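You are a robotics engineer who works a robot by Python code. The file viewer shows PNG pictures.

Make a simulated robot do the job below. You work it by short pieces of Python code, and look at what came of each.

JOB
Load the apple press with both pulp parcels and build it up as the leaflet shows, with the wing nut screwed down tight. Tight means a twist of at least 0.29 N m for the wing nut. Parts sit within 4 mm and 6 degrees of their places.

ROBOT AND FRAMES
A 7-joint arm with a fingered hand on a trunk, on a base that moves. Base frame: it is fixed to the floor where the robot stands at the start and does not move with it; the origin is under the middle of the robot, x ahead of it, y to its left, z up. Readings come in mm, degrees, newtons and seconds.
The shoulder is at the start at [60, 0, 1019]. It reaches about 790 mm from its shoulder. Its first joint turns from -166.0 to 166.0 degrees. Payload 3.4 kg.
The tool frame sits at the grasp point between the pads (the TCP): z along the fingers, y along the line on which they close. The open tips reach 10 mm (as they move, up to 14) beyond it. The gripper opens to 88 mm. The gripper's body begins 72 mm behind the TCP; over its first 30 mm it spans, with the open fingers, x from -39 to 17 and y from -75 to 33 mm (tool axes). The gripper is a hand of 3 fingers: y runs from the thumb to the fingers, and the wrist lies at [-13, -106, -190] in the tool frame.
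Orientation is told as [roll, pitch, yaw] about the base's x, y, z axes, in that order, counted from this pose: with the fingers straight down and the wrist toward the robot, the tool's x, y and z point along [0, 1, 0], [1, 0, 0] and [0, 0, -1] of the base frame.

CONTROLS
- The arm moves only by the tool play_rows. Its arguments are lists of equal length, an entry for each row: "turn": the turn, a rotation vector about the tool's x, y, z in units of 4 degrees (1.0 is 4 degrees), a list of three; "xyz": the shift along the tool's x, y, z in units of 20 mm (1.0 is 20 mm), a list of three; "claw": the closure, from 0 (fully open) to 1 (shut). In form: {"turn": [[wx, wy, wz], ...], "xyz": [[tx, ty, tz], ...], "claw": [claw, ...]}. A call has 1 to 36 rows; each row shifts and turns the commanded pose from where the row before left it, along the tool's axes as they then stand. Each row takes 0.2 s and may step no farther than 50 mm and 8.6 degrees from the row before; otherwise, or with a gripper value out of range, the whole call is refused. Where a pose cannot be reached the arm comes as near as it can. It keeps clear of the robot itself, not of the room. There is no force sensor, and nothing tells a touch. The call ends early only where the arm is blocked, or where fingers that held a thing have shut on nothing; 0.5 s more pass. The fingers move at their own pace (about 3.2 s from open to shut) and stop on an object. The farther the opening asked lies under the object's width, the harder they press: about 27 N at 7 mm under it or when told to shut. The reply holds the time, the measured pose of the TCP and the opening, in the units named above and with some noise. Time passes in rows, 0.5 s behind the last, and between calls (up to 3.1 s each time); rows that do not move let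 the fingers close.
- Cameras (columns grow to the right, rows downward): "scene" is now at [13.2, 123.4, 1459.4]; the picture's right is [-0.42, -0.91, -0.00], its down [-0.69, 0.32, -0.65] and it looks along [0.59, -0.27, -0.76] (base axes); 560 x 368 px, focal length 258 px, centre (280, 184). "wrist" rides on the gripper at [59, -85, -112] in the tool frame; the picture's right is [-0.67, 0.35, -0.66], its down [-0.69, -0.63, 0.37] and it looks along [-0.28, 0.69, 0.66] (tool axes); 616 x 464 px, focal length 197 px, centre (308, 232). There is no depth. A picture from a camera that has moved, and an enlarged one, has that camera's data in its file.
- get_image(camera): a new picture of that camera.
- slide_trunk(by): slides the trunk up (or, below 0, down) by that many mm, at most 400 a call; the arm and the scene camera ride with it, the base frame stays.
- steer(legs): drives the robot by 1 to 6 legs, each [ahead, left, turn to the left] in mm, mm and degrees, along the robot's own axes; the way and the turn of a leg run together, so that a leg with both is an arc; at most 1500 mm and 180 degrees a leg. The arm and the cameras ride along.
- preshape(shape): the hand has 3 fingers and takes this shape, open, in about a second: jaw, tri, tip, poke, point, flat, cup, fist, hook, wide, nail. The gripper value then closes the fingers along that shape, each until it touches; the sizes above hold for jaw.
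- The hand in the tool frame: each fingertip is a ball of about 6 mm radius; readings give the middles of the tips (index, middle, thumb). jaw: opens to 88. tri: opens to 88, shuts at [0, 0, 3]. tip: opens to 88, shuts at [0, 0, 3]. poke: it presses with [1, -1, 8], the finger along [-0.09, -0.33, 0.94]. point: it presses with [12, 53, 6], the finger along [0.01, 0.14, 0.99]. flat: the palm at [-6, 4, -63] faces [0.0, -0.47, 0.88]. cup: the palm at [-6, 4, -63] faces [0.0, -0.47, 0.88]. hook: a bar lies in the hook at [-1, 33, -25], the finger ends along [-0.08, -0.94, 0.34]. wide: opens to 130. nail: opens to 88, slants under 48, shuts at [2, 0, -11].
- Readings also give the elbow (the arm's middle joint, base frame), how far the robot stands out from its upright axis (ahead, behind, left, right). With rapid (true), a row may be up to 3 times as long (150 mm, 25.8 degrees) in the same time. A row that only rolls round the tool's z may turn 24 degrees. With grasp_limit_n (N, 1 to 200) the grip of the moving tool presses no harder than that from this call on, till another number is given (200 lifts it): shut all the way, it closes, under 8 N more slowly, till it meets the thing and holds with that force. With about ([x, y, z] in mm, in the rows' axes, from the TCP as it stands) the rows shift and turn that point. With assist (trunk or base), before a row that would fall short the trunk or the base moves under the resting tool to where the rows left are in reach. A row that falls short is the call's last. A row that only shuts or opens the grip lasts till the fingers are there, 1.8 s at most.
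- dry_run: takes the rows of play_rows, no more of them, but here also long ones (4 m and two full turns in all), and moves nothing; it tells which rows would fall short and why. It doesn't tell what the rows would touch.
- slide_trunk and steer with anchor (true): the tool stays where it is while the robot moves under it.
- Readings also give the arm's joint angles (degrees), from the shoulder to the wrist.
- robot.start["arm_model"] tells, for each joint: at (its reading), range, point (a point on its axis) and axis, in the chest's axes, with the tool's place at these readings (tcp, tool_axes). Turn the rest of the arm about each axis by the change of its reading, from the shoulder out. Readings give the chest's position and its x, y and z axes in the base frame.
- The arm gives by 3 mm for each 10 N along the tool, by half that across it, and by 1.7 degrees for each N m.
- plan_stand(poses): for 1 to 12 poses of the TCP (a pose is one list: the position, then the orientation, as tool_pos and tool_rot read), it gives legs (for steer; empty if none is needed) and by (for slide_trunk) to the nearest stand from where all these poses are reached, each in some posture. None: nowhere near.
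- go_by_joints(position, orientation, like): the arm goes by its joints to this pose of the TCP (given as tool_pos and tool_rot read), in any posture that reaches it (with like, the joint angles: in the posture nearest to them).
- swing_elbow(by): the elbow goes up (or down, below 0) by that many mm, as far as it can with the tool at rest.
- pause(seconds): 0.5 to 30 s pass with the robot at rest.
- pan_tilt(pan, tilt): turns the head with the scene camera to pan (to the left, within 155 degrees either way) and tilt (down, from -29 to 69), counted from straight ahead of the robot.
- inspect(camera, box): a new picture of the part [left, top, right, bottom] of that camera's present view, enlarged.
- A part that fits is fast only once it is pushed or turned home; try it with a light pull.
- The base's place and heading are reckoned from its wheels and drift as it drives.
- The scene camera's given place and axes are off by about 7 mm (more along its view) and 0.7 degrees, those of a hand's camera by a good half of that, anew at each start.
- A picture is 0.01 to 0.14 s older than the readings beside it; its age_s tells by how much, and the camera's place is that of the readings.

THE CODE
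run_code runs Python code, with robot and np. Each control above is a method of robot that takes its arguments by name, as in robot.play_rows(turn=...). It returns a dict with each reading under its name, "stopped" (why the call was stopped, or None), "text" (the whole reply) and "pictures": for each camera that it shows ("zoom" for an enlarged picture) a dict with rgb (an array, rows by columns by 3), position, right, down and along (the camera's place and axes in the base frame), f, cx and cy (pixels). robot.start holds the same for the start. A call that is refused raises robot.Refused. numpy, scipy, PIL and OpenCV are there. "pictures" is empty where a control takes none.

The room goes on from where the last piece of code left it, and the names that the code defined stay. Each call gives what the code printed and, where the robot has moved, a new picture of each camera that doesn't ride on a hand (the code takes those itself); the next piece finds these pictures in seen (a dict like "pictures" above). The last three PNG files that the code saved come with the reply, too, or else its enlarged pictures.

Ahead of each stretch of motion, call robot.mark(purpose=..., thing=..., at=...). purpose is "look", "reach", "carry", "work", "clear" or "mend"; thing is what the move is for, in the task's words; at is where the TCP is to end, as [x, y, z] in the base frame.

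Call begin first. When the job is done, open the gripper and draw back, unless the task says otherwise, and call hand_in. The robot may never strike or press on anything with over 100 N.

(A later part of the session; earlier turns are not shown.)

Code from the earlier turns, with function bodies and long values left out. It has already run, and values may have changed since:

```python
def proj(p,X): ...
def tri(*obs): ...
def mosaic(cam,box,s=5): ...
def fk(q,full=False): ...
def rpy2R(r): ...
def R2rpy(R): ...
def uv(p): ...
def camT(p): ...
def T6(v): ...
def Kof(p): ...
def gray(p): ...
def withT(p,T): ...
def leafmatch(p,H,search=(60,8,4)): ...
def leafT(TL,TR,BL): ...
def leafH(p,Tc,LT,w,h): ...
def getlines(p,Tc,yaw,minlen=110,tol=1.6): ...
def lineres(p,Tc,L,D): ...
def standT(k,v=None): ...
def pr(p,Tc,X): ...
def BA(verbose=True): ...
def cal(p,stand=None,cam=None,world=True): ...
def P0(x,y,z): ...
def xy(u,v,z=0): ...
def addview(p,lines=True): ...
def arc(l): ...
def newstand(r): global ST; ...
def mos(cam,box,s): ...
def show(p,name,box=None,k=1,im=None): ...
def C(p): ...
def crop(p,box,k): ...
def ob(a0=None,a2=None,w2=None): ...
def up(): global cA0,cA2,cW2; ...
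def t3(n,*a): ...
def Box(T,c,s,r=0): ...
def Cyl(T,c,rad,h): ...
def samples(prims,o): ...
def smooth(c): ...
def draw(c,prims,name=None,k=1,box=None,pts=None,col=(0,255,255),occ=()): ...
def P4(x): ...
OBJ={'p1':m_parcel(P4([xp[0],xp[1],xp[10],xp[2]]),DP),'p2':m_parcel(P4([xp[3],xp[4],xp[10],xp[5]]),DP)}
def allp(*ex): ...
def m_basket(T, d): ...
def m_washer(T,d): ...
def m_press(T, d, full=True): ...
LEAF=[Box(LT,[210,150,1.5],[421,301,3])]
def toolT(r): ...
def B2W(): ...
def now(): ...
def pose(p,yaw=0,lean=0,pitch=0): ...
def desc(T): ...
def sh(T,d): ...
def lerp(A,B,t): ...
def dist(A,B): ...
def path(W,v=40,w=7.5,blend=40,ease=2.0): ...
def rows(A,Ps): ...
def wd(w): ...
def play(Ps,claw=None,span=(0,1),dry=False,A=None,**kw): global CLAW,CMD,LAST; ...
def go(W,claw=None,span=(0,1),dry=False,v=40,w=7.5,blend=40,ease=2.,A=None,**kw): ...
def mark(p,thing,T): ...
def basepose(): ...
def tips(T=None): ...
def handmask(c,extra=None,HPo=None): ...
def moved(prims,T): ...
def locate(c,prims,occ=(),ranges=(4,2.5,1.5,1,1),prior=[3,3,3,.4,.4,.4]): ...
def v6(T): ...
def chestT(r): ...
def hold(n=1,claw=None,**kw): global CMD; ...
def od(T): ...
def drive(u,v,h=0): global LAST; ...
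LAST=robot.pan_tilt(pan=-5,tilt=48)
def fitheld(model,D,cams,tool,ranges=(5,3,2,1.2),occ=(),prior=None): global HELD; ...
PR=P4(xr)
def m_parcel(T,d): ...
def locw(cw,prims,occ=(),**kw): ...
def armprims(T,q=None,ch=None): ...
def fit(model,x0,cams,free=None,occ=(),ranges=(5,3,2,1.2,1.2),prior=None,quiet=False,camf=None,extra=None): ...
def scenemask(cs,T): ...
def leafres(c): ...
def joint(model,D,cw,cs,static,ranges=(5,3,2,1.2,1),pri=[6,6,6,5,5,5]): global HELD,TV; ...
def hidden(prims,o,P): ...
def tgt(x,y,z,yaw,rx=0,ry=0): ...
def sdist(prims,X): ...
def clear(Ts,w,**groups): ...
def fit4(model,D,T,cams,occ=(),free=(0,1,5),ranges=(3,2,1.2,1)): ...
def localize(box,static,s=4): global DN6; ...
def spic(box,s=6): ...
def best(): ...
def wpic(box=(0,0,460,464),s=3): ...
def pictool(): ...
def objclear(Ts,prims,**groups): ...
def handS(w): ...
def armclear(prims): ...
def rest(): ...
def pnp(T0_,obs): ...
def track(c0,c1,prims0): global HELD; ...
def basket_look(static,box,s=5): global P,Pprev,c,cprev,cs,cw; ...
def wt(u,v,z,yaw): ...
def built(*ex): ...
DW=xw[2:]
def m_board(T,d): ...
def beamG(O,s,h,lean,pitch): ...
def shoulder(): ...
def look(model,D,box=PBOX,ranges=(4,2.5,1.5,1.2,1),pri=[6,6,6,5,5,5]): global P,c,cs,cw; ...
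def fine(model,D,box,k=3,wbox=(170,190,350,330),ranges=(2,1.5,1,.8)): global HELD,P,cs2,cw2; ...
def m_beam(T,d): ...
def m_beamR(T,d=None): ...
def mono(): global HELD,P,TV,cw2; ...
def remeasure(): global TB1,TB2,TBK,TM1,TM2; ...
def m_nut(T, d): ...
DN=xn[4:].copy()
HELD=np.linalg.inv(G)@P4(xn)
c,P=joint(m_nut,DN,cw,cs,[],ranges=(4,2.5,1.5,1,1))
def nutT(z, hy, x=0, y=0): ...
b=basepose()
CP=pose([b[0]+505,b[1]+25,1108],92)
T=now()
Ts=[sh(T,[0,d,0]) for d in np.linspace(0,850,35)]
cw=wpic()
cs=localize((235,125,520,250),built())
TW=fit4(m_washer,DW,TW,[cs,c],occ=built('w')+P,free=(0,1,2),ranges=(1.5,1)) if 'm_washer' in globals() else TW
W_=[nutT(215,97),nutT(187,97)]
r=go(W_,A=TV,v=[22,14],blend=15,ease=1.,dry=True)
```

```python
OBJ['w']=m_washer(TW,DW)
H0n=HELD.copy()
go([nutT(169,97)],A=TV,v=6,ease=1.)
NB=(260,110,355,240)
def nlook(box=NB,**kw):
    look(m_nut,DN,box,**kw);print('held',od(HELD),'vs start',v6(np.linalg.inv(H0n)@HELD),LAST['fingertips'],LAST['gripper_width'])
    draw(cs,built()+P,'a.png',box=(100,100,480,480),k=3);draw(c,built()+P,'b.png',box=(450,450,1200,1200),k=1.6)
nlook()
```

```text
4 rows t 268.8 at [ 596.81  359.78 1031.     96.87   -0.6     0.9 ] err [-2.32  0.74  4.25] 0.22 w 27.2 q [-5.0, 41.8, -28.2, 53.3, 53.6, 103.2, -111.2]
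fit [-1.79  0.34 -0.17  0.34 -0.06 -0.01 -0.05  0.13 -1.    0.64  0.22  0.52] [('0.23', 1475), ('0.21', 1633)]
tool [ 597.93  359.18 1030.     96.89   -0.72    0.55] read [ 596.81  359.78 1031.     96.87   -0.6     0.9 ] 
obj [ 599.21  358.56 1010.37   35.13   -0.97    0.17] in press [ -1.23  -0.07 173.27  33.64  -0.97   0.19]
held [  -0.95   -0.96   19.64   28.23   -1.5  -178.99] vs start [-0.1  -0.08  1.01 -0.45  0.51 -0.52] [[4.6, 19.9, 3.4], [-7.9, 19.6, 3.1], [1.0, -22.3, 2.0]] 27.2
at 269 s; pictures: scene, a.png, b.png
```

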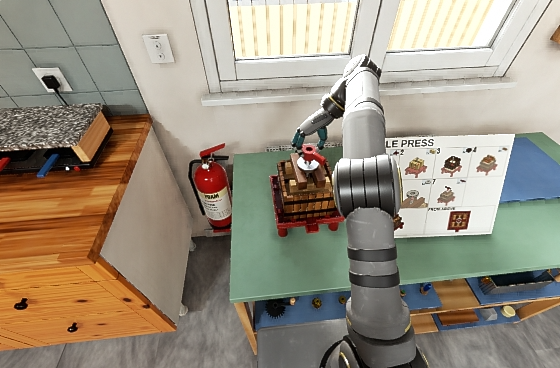

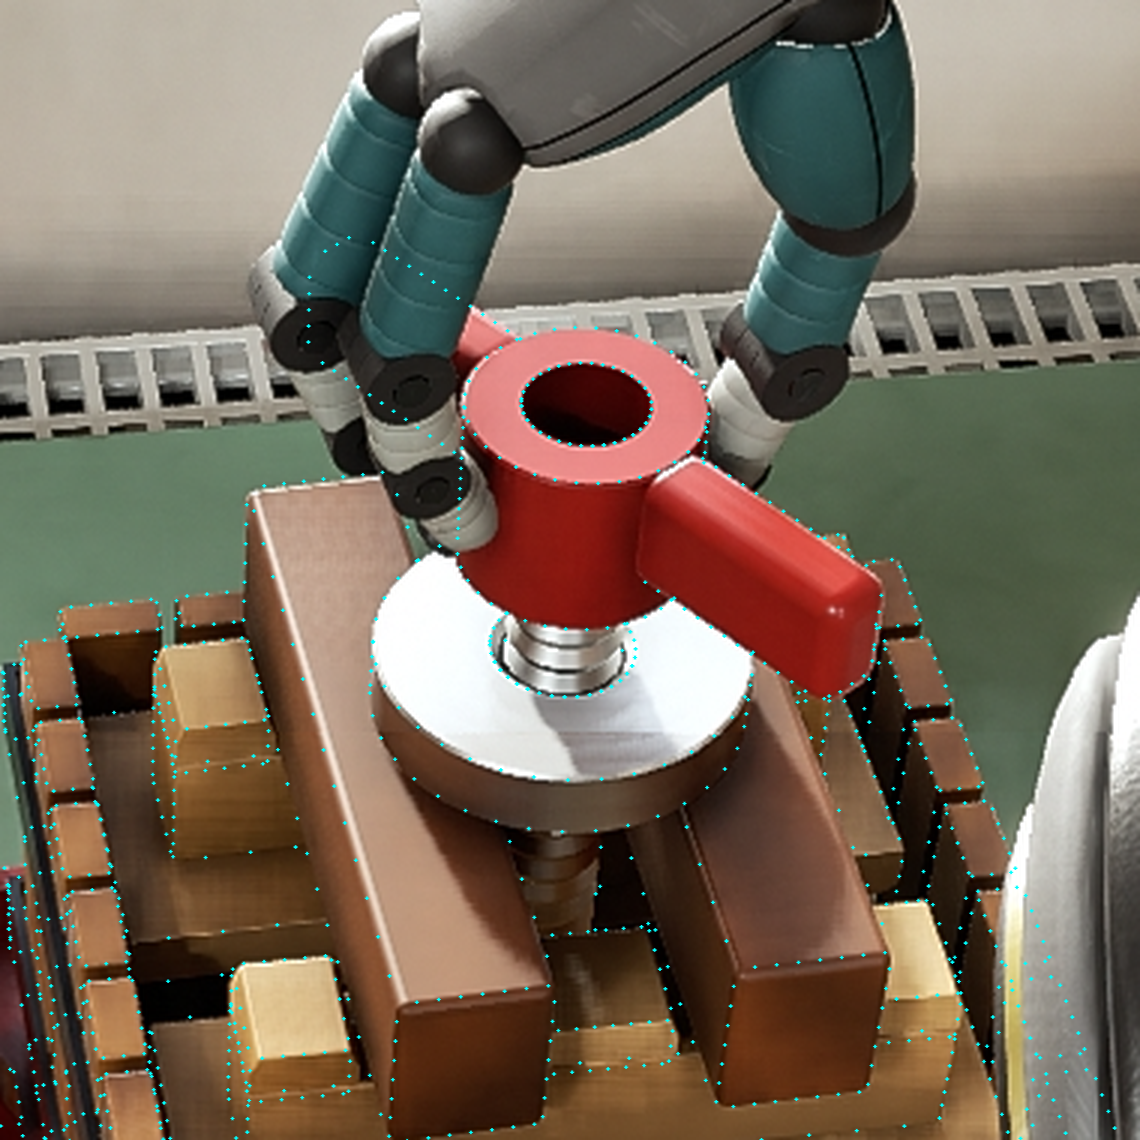

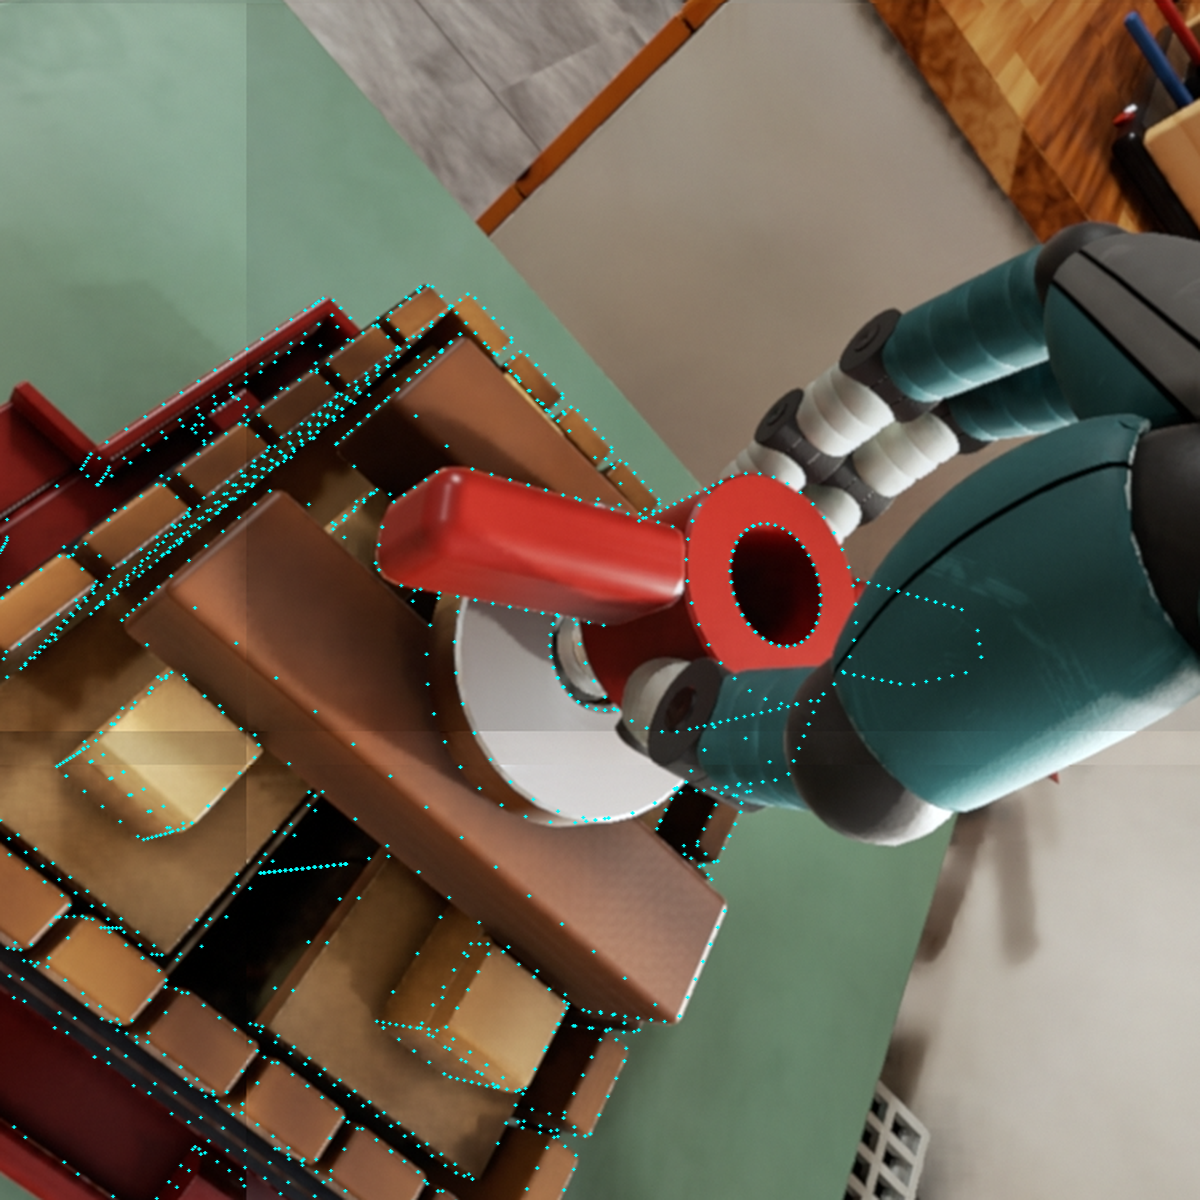

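```python
PRI=np.linalg.inv(PR)
def screw(T,deg,dz=0,d=(0,0,0)): return sh(PR@T6([0,0,dz,0,0,-deg])@PRI@T,d)
def ramp(total,step,ease=1):
    N=1
    while True:
        k=np.arange(N);sp=np.minimum(1,np.minimum(k+1,N-k)/(ease+1))
        if sp.sum()*step>=abs(total):return np.cumsum(sp)/sp.sum()
        N+=1
C0=CMD.copy()
mark('work','wing nut',screw(C0,192,-2.5))
Ps=[screw(C0,72*t,-.8*t,(.6*min(1,3*t),0,0)) for t in ramp(72,8.4)]
play(Ps,A=C0)
NUT=[(0,od(PRI@TV@HELD))]
nlook();NUT.append((72,od(PRI@TV@HELD)));print(desc(CMD))
```

```text
10 rows t 271.3 at [ 599.94  361.17 1029.2    25.27   -0.7     0.9 ] err [-1.07  1.14  3.25] 0.28 w 27.3 q [-35.1, 12.4, -44.8, 97.1, 39.3, 46.4, -53.0]
fit [-0.16  0.85 -1.49 -0.28 -0.2   0.12 -0.72 -0.59  0.34 -0.12  0.06 -3.7 ] [('0.16', 1465), ('0.21', 1752)]
tool [ 598.96  361.31 1029.56   25.09   -0.7     1.11] read [ 599.94  361.17 1029.2    25.27   -0.7     0.9 ] 
obj [ 598.82  359.09 1009.58  -32.95    0.11    0.41] in press [ -1.61   0.48 172.47 -34.44   0.12   0.41]
held [  -1.71   -1.45   19.98   31.93   -1.44 -179.03] vs start [ 0.34 -0.88  0.67 -0.4   0.46  3.18] [[5.6, 18.0, 2.6], [-7.9, 19.6, 3.1], [-0.4, -23.1, 1.7]] 27.3
[ 601.01  360.03 1025.95   25.     -0.77    0.86]
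at 271 s; pictures: scene, a.png, b.png
```

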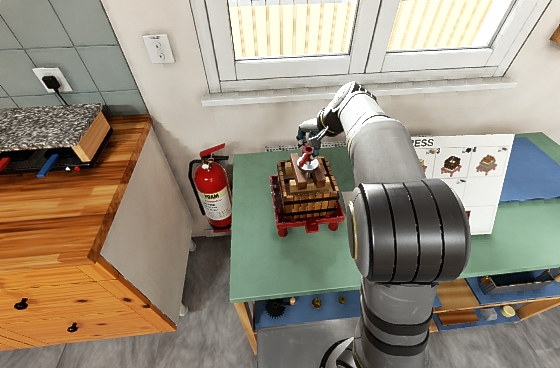

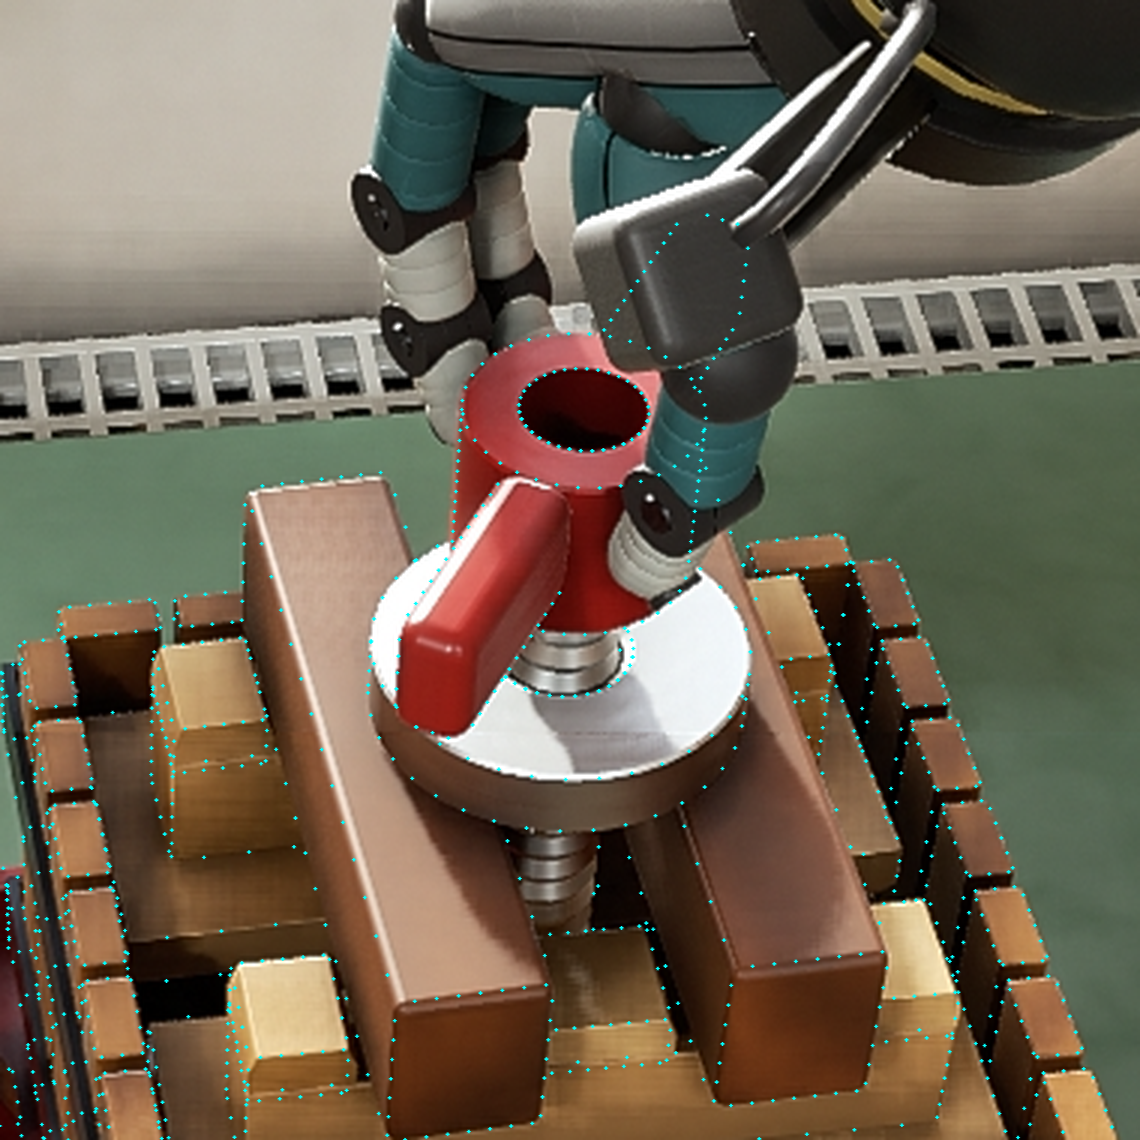

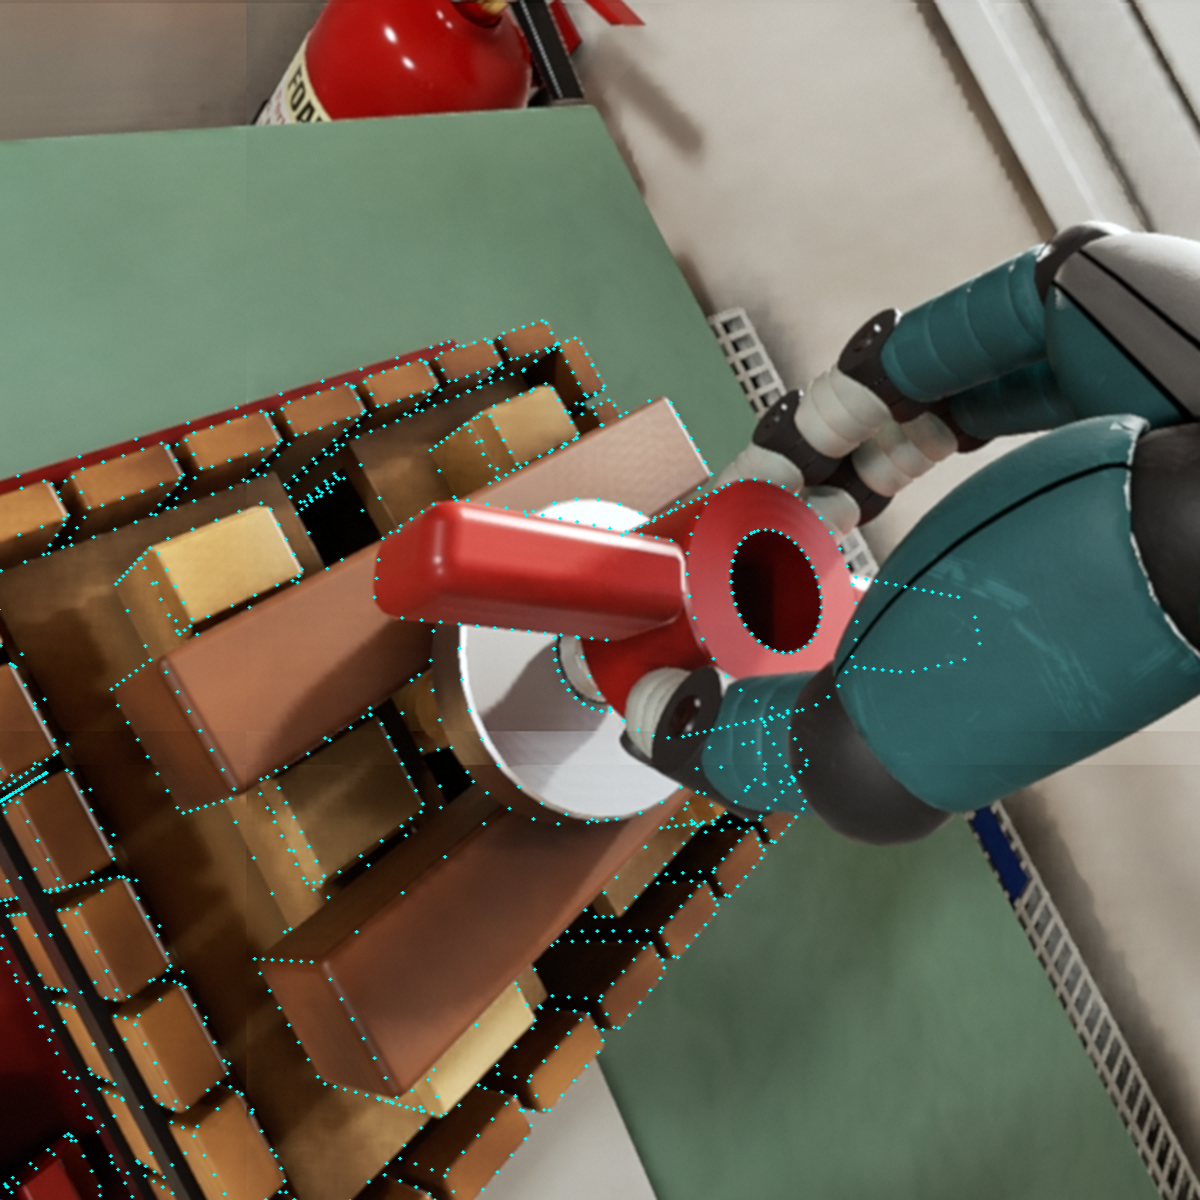

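```python
C0=CMD.copy()
Ps=[screw(C0,125*t,-.6*t) for t in ramp(125,8.4)]
r=play(Ps,A=C0,dry=True)
if 'every row' in r['text']:
    play(Ps,A=C0);print(LAST['elbow'],LAST["joints allow a turn about the tool's z of"])
    nlook();NUT.append((197,od(PRI@TV@HELD)));print(desc(CMD))
```

```text
16 rows: every row is in reach
fingertips at the last pose, as now bent (base frame): [[679.0, 171.0, 1024.0], [666.0, 176.0, 1024.0], [693.0, 209.0, 1024.0]]
16 rows t 275.0 at [ 599.36  357.64 1026.9   -99.83   -1.1     0.7 ] err [-1.89  0.23  1.55] 0.40 w 27.3 q [-46.1, 55.8, -72.9, 55.0, 14.7, 98.5, 87.6]
[432.9, 385.4, 1159.1] [10.0, -210.0]
fit [ 1.45 -0.08 -0.47  0.02  0.17 -0.06 -0.02  0.65  0.48 -0.74  0.2   0.5 ] [('0.27', 1502), ('0.19', 785)]
tool [ 601.57  358.39 1027.9   -99.99   -0.91    0.88] read [ 599.36  357.64 1026.9   -99.83   -1.1     0.7 ] 
obj [ 599.68  358.96 1007.44 -158.52   -0.24   -0.24] in press [  -0.76    0.33  170.34 -160.     -0.25   -0.23]
held [  -1.64   -0.56   20.48   31.45   -0.68 -178.82] vs start [ 0.72 -0.05  0.18  0.36  0.27  2.7 ] [[5.6, 18.0, 2.6], [-7.9, 19.6, 3.1], [0.8, -22.5, 2.1]] 27.3
[ 601.25  357.41 1025.35 -100.     -0.77    0.86]
at 275 s; pictures: scene, a.png, b.png
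```

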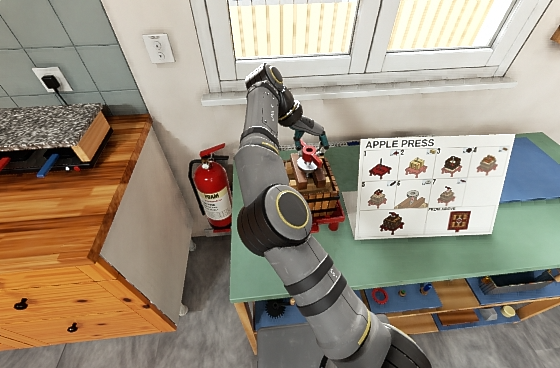

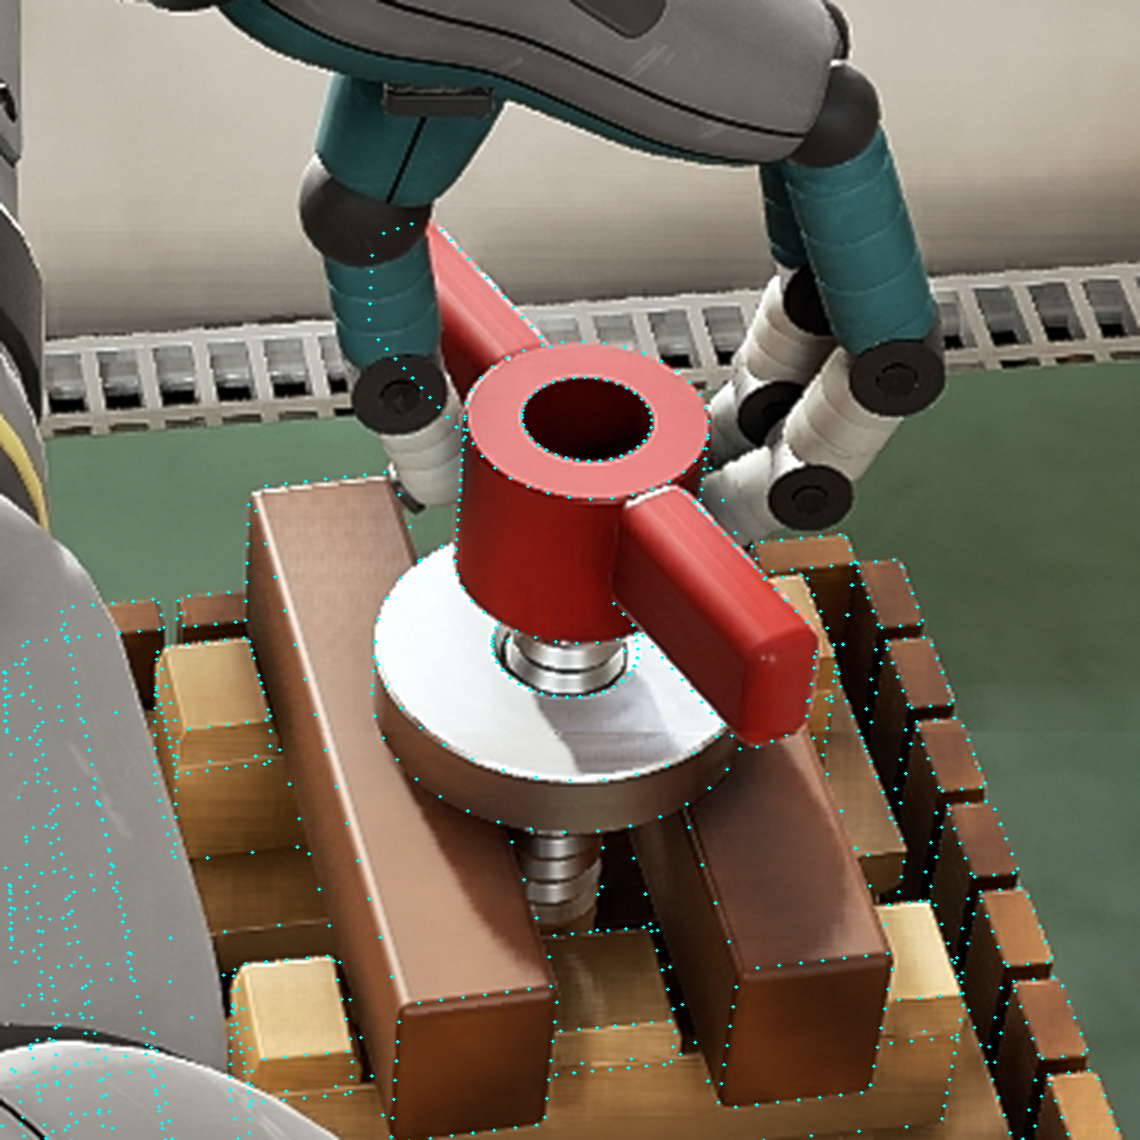

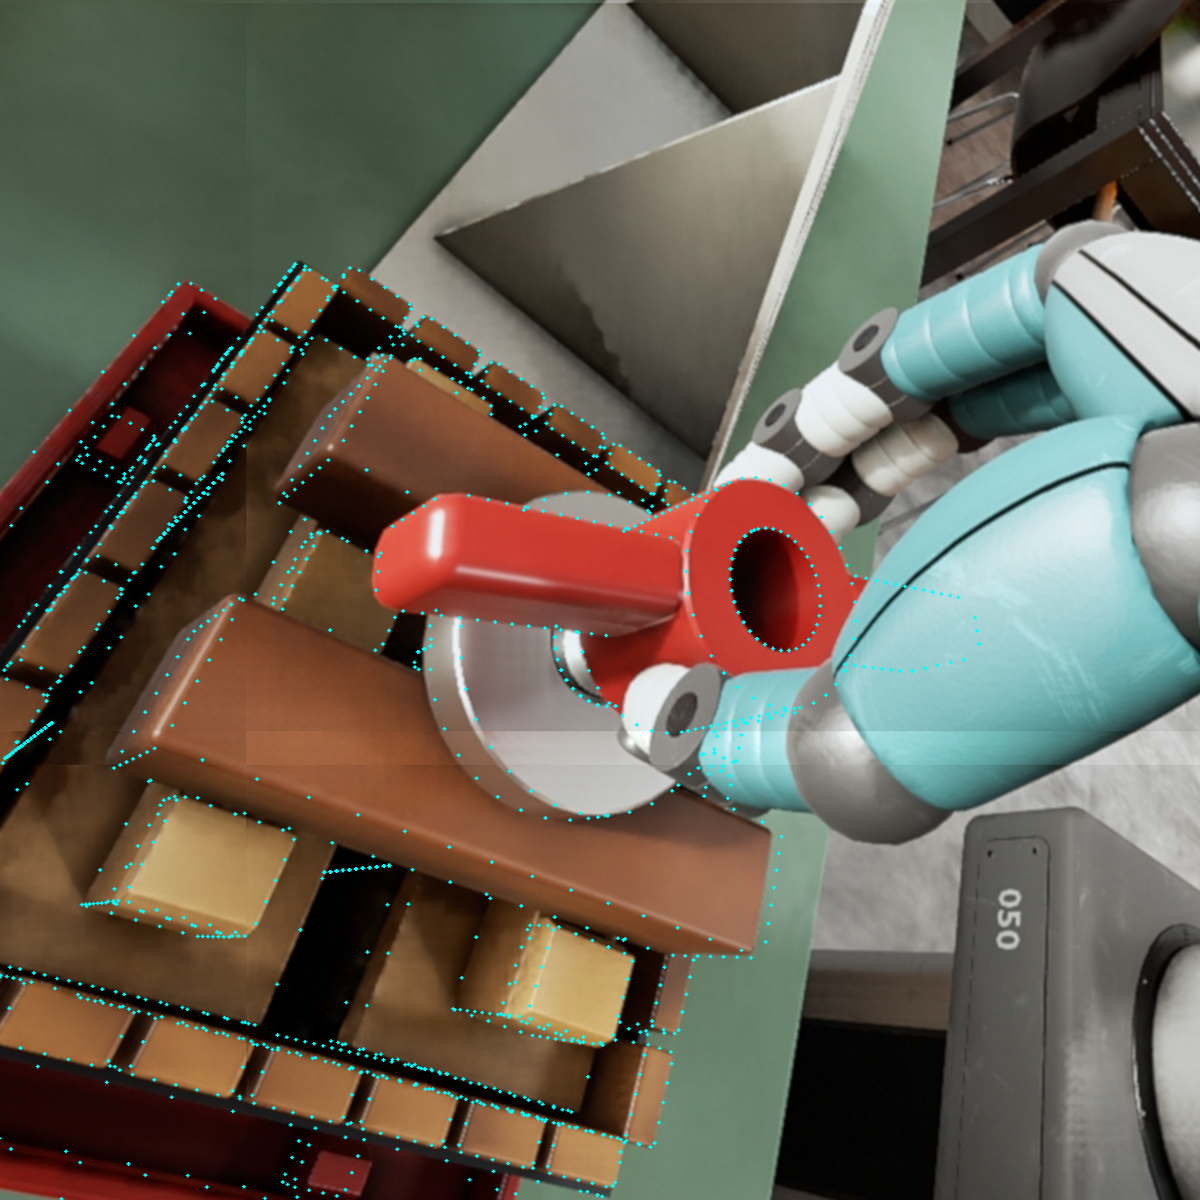

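```python
C0=CMD.copy()
mark('work','wing nut',sh(C0,[0,0,5.2]))
play([sh(C0,[0,0,2.6]),sh(C0,[0,0,5.2])],A=C0)
nlook();print(desc(CMD))
```

```text
2 rows t 275.6 at [ 598.7   358.07 1028.3   -99.93   -1.4     0.7 ] err [-2.55  0.66 -2.25] 0.65 w 27.2 q [-45.9, 55.7, -72.8, 54.5, 14.7, 99.0, 87.6]
fit [ 2.64  0.74 -0.11  0.01  0.22  0.07 -0.08  0.46  1.21  0.14  0.46  0.11] [('0.25', 1459), ('0.20', 786)]
tool [ 601.9   358.8  1029.04  -99.97   -1.12    0.79] read [ 598.7   358.07 1028.3   -99.93   -1.4     0.7 ] 
obj [ 599.92  358.99 1007.37 -158.61   -0.06   -0.52] in press [  -0.51    0.35  170.26 -160.09   -0.08   -0.52]
held [  -1.56   -0.14   21.7    31.34   -0.82 -178.36] vs start [ 0.87  0.35 -1.04  0.47  0.73  2.59] [[4.6, 19.1, 3.4], [-7.9, 19.6, 3.1], [0.8, -22.5, 2.1]] 27.2
[ 601.25  357.41 1030.55 -100.     -0.77    0.86]
at 276 s; pictures: scene, a.png, b.png
```

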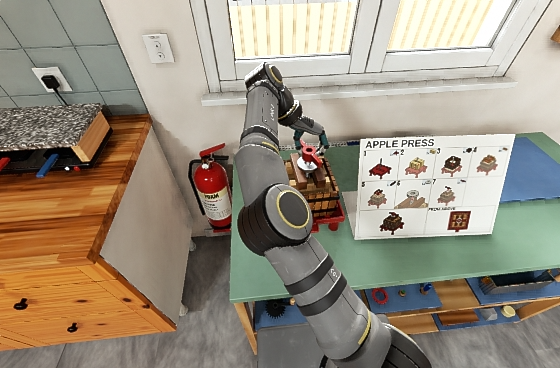

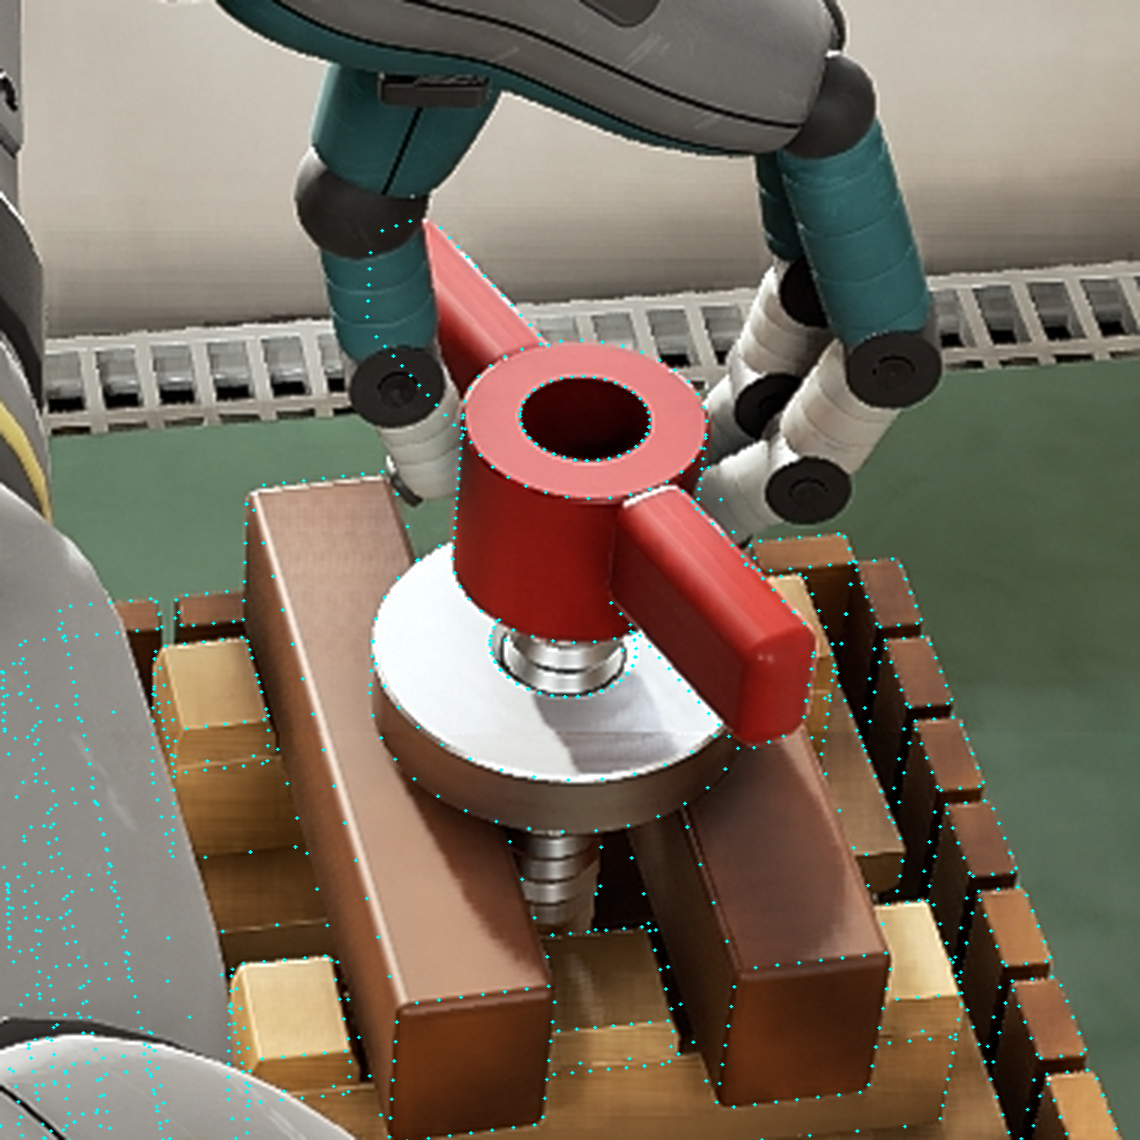

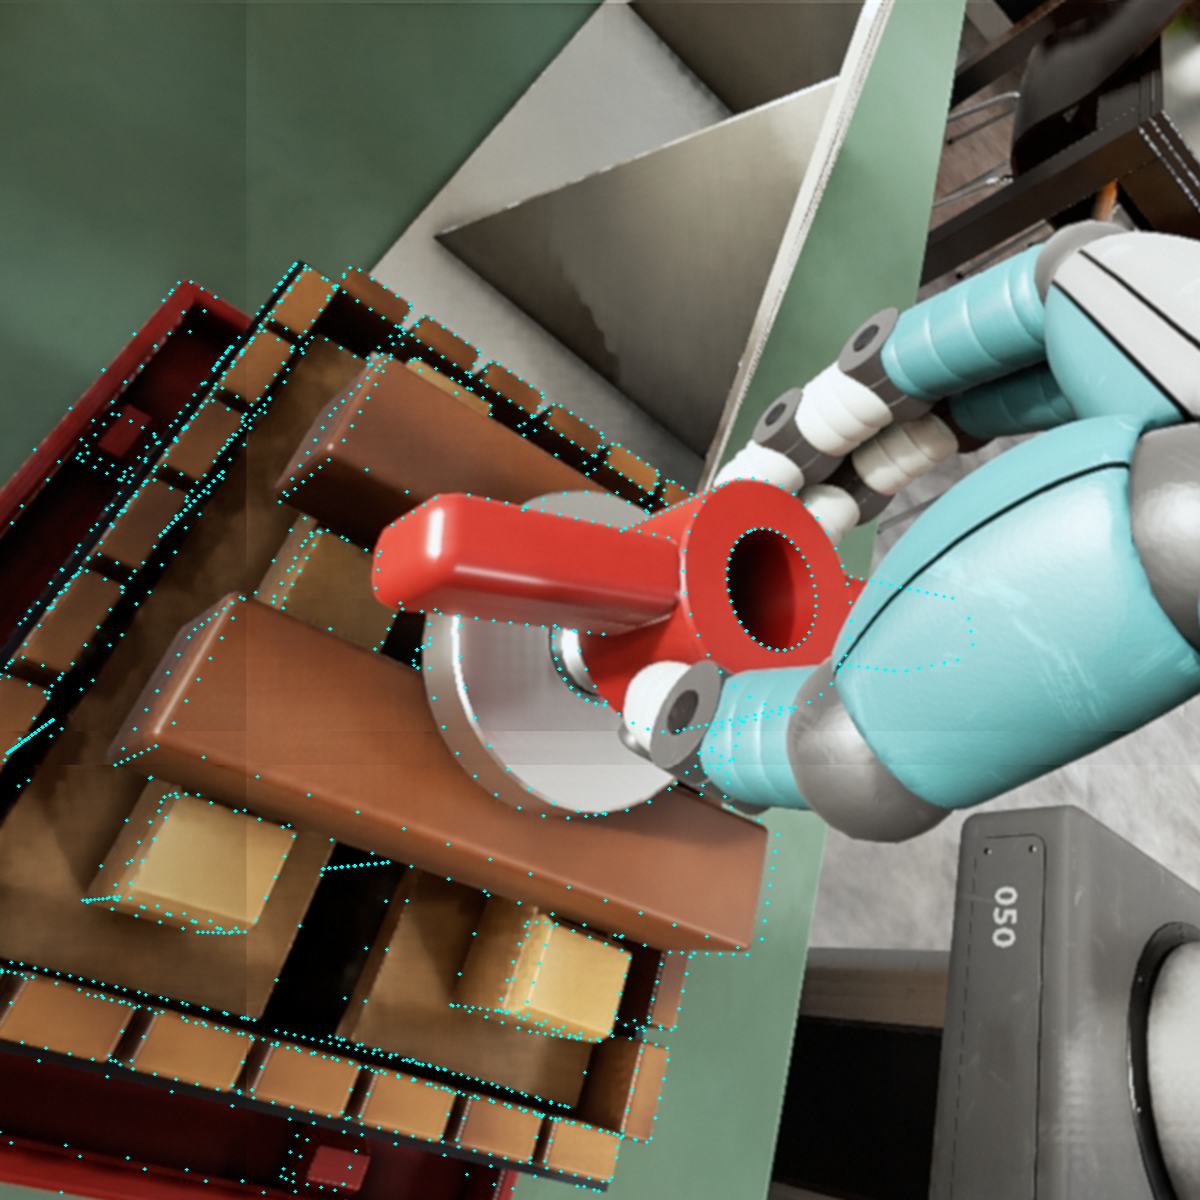

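```python
ON=od(PRI@TV@HELD);print(ON)
def nutP(z,yaw): return m_nut(PR@T6([0,0,z,0,0,yaw]),DN)
def denseS(w):
    S=handS(w);out=list(S)
    for a,b in [(0,3),(1,4),(3,5),(4,6),(2,11),(11,12)]:
        for t in (.25,.5,.75):out.append((np.array(S[a][0])*(1-t)+np.array(S[b][0])*t,S[a][1]*(1-t)+S[b][1]*t))
    return np.array([c for c,r in out],float),np.array([r for c,r in out])
SC,SR=denseS(1)
def hd(T,prims,S=None):
    Cc,rr=S or (SC,SR);return (sdist(prims,Cc@T[:3,:3].T+T[:3,3])-rr).min()
CY,CPI,DEP=45,7,8.0
def crankT(ang,znut,r=41,dz=0,yaw=None):
    T=pose([0,0,0],CY if yaw is None else yaw,0,CPI)
    X=(PR@np.r_[r*np.cos(np.radians(ang)),r*np.sin(np.radians(ang)),znut+27-DEP+dz,1])[:3]
    T[:3,3]=X-T[:3,:3]@np.array([-2.5,2.5,3.]);return T
def lead(ang,r=41):
    T=crankT(ang,165,r)
    for a in np.arange(70,0,-.5):
        if hd(T,nutP(165,ang-a)[2:])<0:return a
for a in range(0,360,30):
    T=crankT(a,165);print(a,'hub %.1f'%hd(T,nutP(165,0)[:1]),'lead',lead(a),'stack at the end %.1f'%hd(crankT(a,153),built()),'leaf %.0f'%hd(crankT(a,153),LEAF))
```

```text
[  -0.51    0.35  170.26 -160.09   -0.08   -0.52]
0 hub 2.9 lead 57.0 stack at the end 11.4 leaf 82
30 hub -3.9 lead 49.5 stack at the end 7.2 leaf 99
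60 hub -2.2 lead 26.0 stack at the end 9.2 leaf 114
90 hub 6.8 lead 33.0 stack at the end 13.0 leaf 125
120 hub 11.7 lead 40.0 stack at the end 13.8 leaf 128
150 hub 7.1 lead 43.0 stack at the end 13.3 leaf 125
180 hub 1.0 lead 38.5 stack at the end 13.4 leaf 115
210 hub 1.2 lead 40.0 stack at the end 13.7 leaf 100
240 hub 1.9 lead 32.0 stack at the end 14.1 leaf 82
270 hub 3.0 lead 29.5 stack at the end 13.3 leaf 68
300 hub 8.9 lead 39.5 stack at the end 13.2 leaf 62
330 hub 12.1 lead 49.5 stack at the end 12.9 leaf 67
at 276 s; pictures: none, as the robot has not moved
```

```python
CPI,DEP=2,7.0
angs=np.arange(0,360,15);rs=[]
for a in angs:
    rs.append([r for r in np.arange(28,60,.5) if hd(crankT(a,165,r),nutP(165,0)[:1])>6.5][0])
Fb=lambda a:np.array([np.ones_like(a*1.),np.cos(np.radians(a)),np.sin(np.radians(a)),np.cos(np.radians(2*a)),np.sin(np.radians(2*a))]).T
rc=np.linalg.lstsq(Fb(angs),np.maximum(rs,38),rcond=None)[0];print(rs,rc)
rad=lambda a:float(Fb(np.array(a*1.))@rc)
CT=lambda a,z,dz=0,yaw=None:crankT(a,z,rad(a),dz,yaw)
LEAD=[lead(a,rad(a)) for a in angs]
for a,l in list(zip(angs,LEAD))[::2]:
    print(a,'r %.1f'%rad(a),'hub %.1f'%hd(CT(a,165),nutP(165,0)[:1]),'lead',l,'wing at',a-l,'overlap %.1f'%hd(CT(a,165),nutP(165,a)[2:]),'stack %.1f'%hd(CT(a,153),built()))
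C0=CMD.copy();z0=170.3
R0=sh(C0,[0,0,-2])
up=screw(R0,-14,30)
W_=[up,CT(-30,z0,26,yaw=25),CT(-65,z0,8,yaw=41),CT(-100,z0)]
Ps=path([R0]+W_,[10,30,16,16],8.4,[10,15,12],1.)
print(len(Ps));r=play(Ps,A=R0,dry=True)
for i,T in enumerate(Ps):
    w_=np.interp(i,[3,16],[50,1]);print(i,od(PRI@T)[:3],round(desc(T)[3]),'w %.0f'%w_,'nut %.1f'%hd(T,nutP(z0,-160),denseS(w_)))
```

```text
[np.float64(44.0), np.float64(49.0), np.float64(52.0), np.float64(52.5), np.float64(50.0), np.float64(45.0), np.float64(39.5), np.float64(34.0), np.float64(36.0), np.float64(37.5), np.float64(40.5), np.float64(45.0), np.float64(48.0), np.float64(49.5), np.float64(49.0), np.float64(46.0), np.float64(47.0), np.float64(47.0), np.float64(45.5), np.float64(42.5), np.float64(39.0), np.float64(37.0), np.float64(35.5), np.float64(39.0)] [44.17 -0.22 -0.15  1.53  6.03]
0 r 45.5 hub 7.9 lead 41.5 wing at -41.5 overlap -7.9 stack 14.6
30 r 49.9 hub 5.1 lead 26.5 wing at 3.5 overlap -11.9 stack 15.9
60 r 48.4 hub 5.4 lead 22.0 wing at 38.0 overlap -7.3 stack 16.0
90 r 42.5 hub 9.3 lead 32.5 wing at 57.5 overlap -9.7 stack 15.2
120 r 38.2 hub 8.9 lead 44.5 wing at 75.5 overlap -9.5 stack 13.7
150 r 39.8 hub 6.1 lead 47.0 wing at 103.0 overlap -9.9 stack 13.8
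180 r 45.9 hub 4.9 lead 36.0 wing at 144.0 overlap -10.9 stack 15.6
210 r 50.4 hub 8.0 lead 32.0 wing at 178.0 overlap -6.7 stack 19.4
240 r 48.9 hub 8.1 lead 25.0 wing at 215.0 overlap -7.9 stack 18.3
270 r 42.8 hub 4.1 lead 27.5 wing at 242.5 overlap -10.9 stack 14.4
300 r 38.2 hub 6.2 lead 39.0 wing at 261.0 overlap -9.5 stack 13.3
330 r 39.6 hub 10.7 lead 46.5 wing at 283.5 overlap -9.9 stack 14.0
21
21 rows: every row is in reach
fingertips at the last pose, as now bent (base frame): [[674.0, 164.0, 1031.0], [681.0, 152.0, 1031.0], [640.0, 141.0, 1031.0]]
0 [  0.81  -1.23 196.28] -98 w 50 nut 5.5
1 [  0.91  -1.16 205.97] -93 w 50 nut 6.3
2 [  1.4   -1.33 215.27] -87 w 50 nut 11.4
3 [  3.17  -2.32 218.77] -79 w 50 nut 13.4
4 [  5.18  -3.48 220.19] -71 w 46 nut 13.0
5 [  7.28  -4.7  220.75] -63 w 42 nut 12.5
6 [  9.44  -5.96 220.81] -55 w 39 nut 12.4
7 [ 11.63  -7.25 220.65] -47 w 35 nut 12.2
8 [ 13.82  -8.53 220.49] -39 w 31 nut 12.1
9 [ 16.01  -9.81 220.32] -30 w 27 nut 11.9
10 [ 18.19 -11.1  220.16] -22 w 24 nut 11.7
11 [ 20.28 -12.44 219.91] -14 w 20 nut 11.5
12 [ 22.15 -13.91 219.51] -6 w 16 nut 11.1
13 [ 23.76 -15.55 218.89] 2 w 12 nut 10.7
14 [ 24.97 -17.42 217.95] 10 w 9 nut 10.9
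15 [ 25.58 -19.66 216.55] 18 w 5 nut 11.7
16 [ 25.02 -22.61 214.23] 27 w 1 nut 12.3
17 [ 19.92 -28.31 208.34] 35 w 1 nut 8.9
18 [  8.93 -35.8  200.51] 41 w 1 nut 5.7
19 [ -4.53 -41.54 195.49] 44 w 1 nut 3.9
20 [-11.42 -44.27 193.21] 45 w 1 nut 5.0
at 276 s; pictures: scene
```

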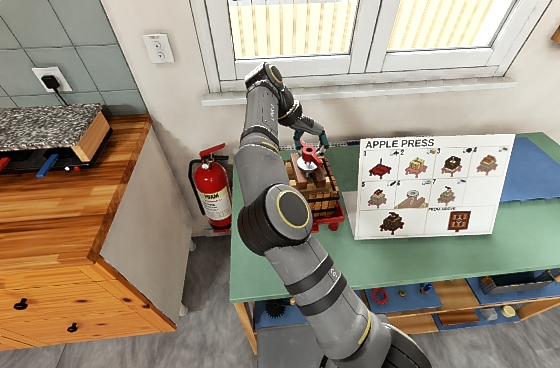

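```python
W_=[up,crankT(-30,z0,43,26,yaw=25),crankT(-65,z0,45,8,yaw=41),crankT(-100,z0,46)]
Ps=path([R0]+W_,[10,30,16,16],8.4,[10,15,12],1.)
mark('clear','wing nut',up)
play([R0],[wd(50)],A=C0)
if LAST['gripper_width']<44: print('still narrow')
else:
    mark('reach','wing nut',Ps[-1])
    play(Ps,[float(np.interp(i,[2,14],[wd(50),1])) for i in range(len(Ps))],A=R0)
TN=PR@T6([0,0,z0,0,0,-160])
def nfree(yaw=None,z=None,box=NB,ranges=(4,2.5,1.5,1,1)):
    # locate hand, then the free nut on the spindle
    global cw,cs,c,P,TN,HELD
    cw=wpic();cs=spic(box);o=od(PRI@TN)
    HELD=np.linalg.inv(cw['tool'])@PR@T6([0,0,o[2] if z is None else z,0,0,o[3] if yaw is None else yaw])
    c,P=joint(m_nut,DN,cw,cs,built(),ranges=ranges,pri=[6,6,6,2,2,10]);TN=TV@HELD
    print('cmd',desc(CMD),LAST['fingertips'])
    draw(cs,built()+P,'a.png',box=(100,100,480,480),k=3);draw(c,built()+P,'b.png',box=(450,450,1200,1200),k=1.6)
nfree()
```

```text
1 rows t 276.4 at [ 600.03  358.16 1029.    -99.83   -1.2     0.8 ] err [-1.21  0.76  0.45] 0.46 w 31.7 q [-45.8, 55.8, -72.8, 54.5, 14.6, 98.9, 87.6]
still narrow
fit [ 1.7   0.21 -0.6  -0.01  0.24 -0.04 -2.68 -0.5   0.49 -0.06 -0.07  0.14] [('0.27', 1470), ('0.20', 759)]
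tool [ 601.67  359.   1029.79  -99.89   -0.87    0.86] read [ 600.03  358.16 1029.    -99.83   -1.2     0.8 ] 
obj [ 599.59  359.07 1007.52 -158.62   -0.1    -0.15] in press [  -0.84    0.44  170.42 -160.1    -0.11   -0.15]
cmd [ 601.25  357.41 1028.55 -100.     -0.77    0.86] [[5.1, 22.4, 3.9], [-8.8, 22.5, 4.5], [0.2, -25.0, 2.5]]
at 277 s; pictures: scene, a.png, b.png
```

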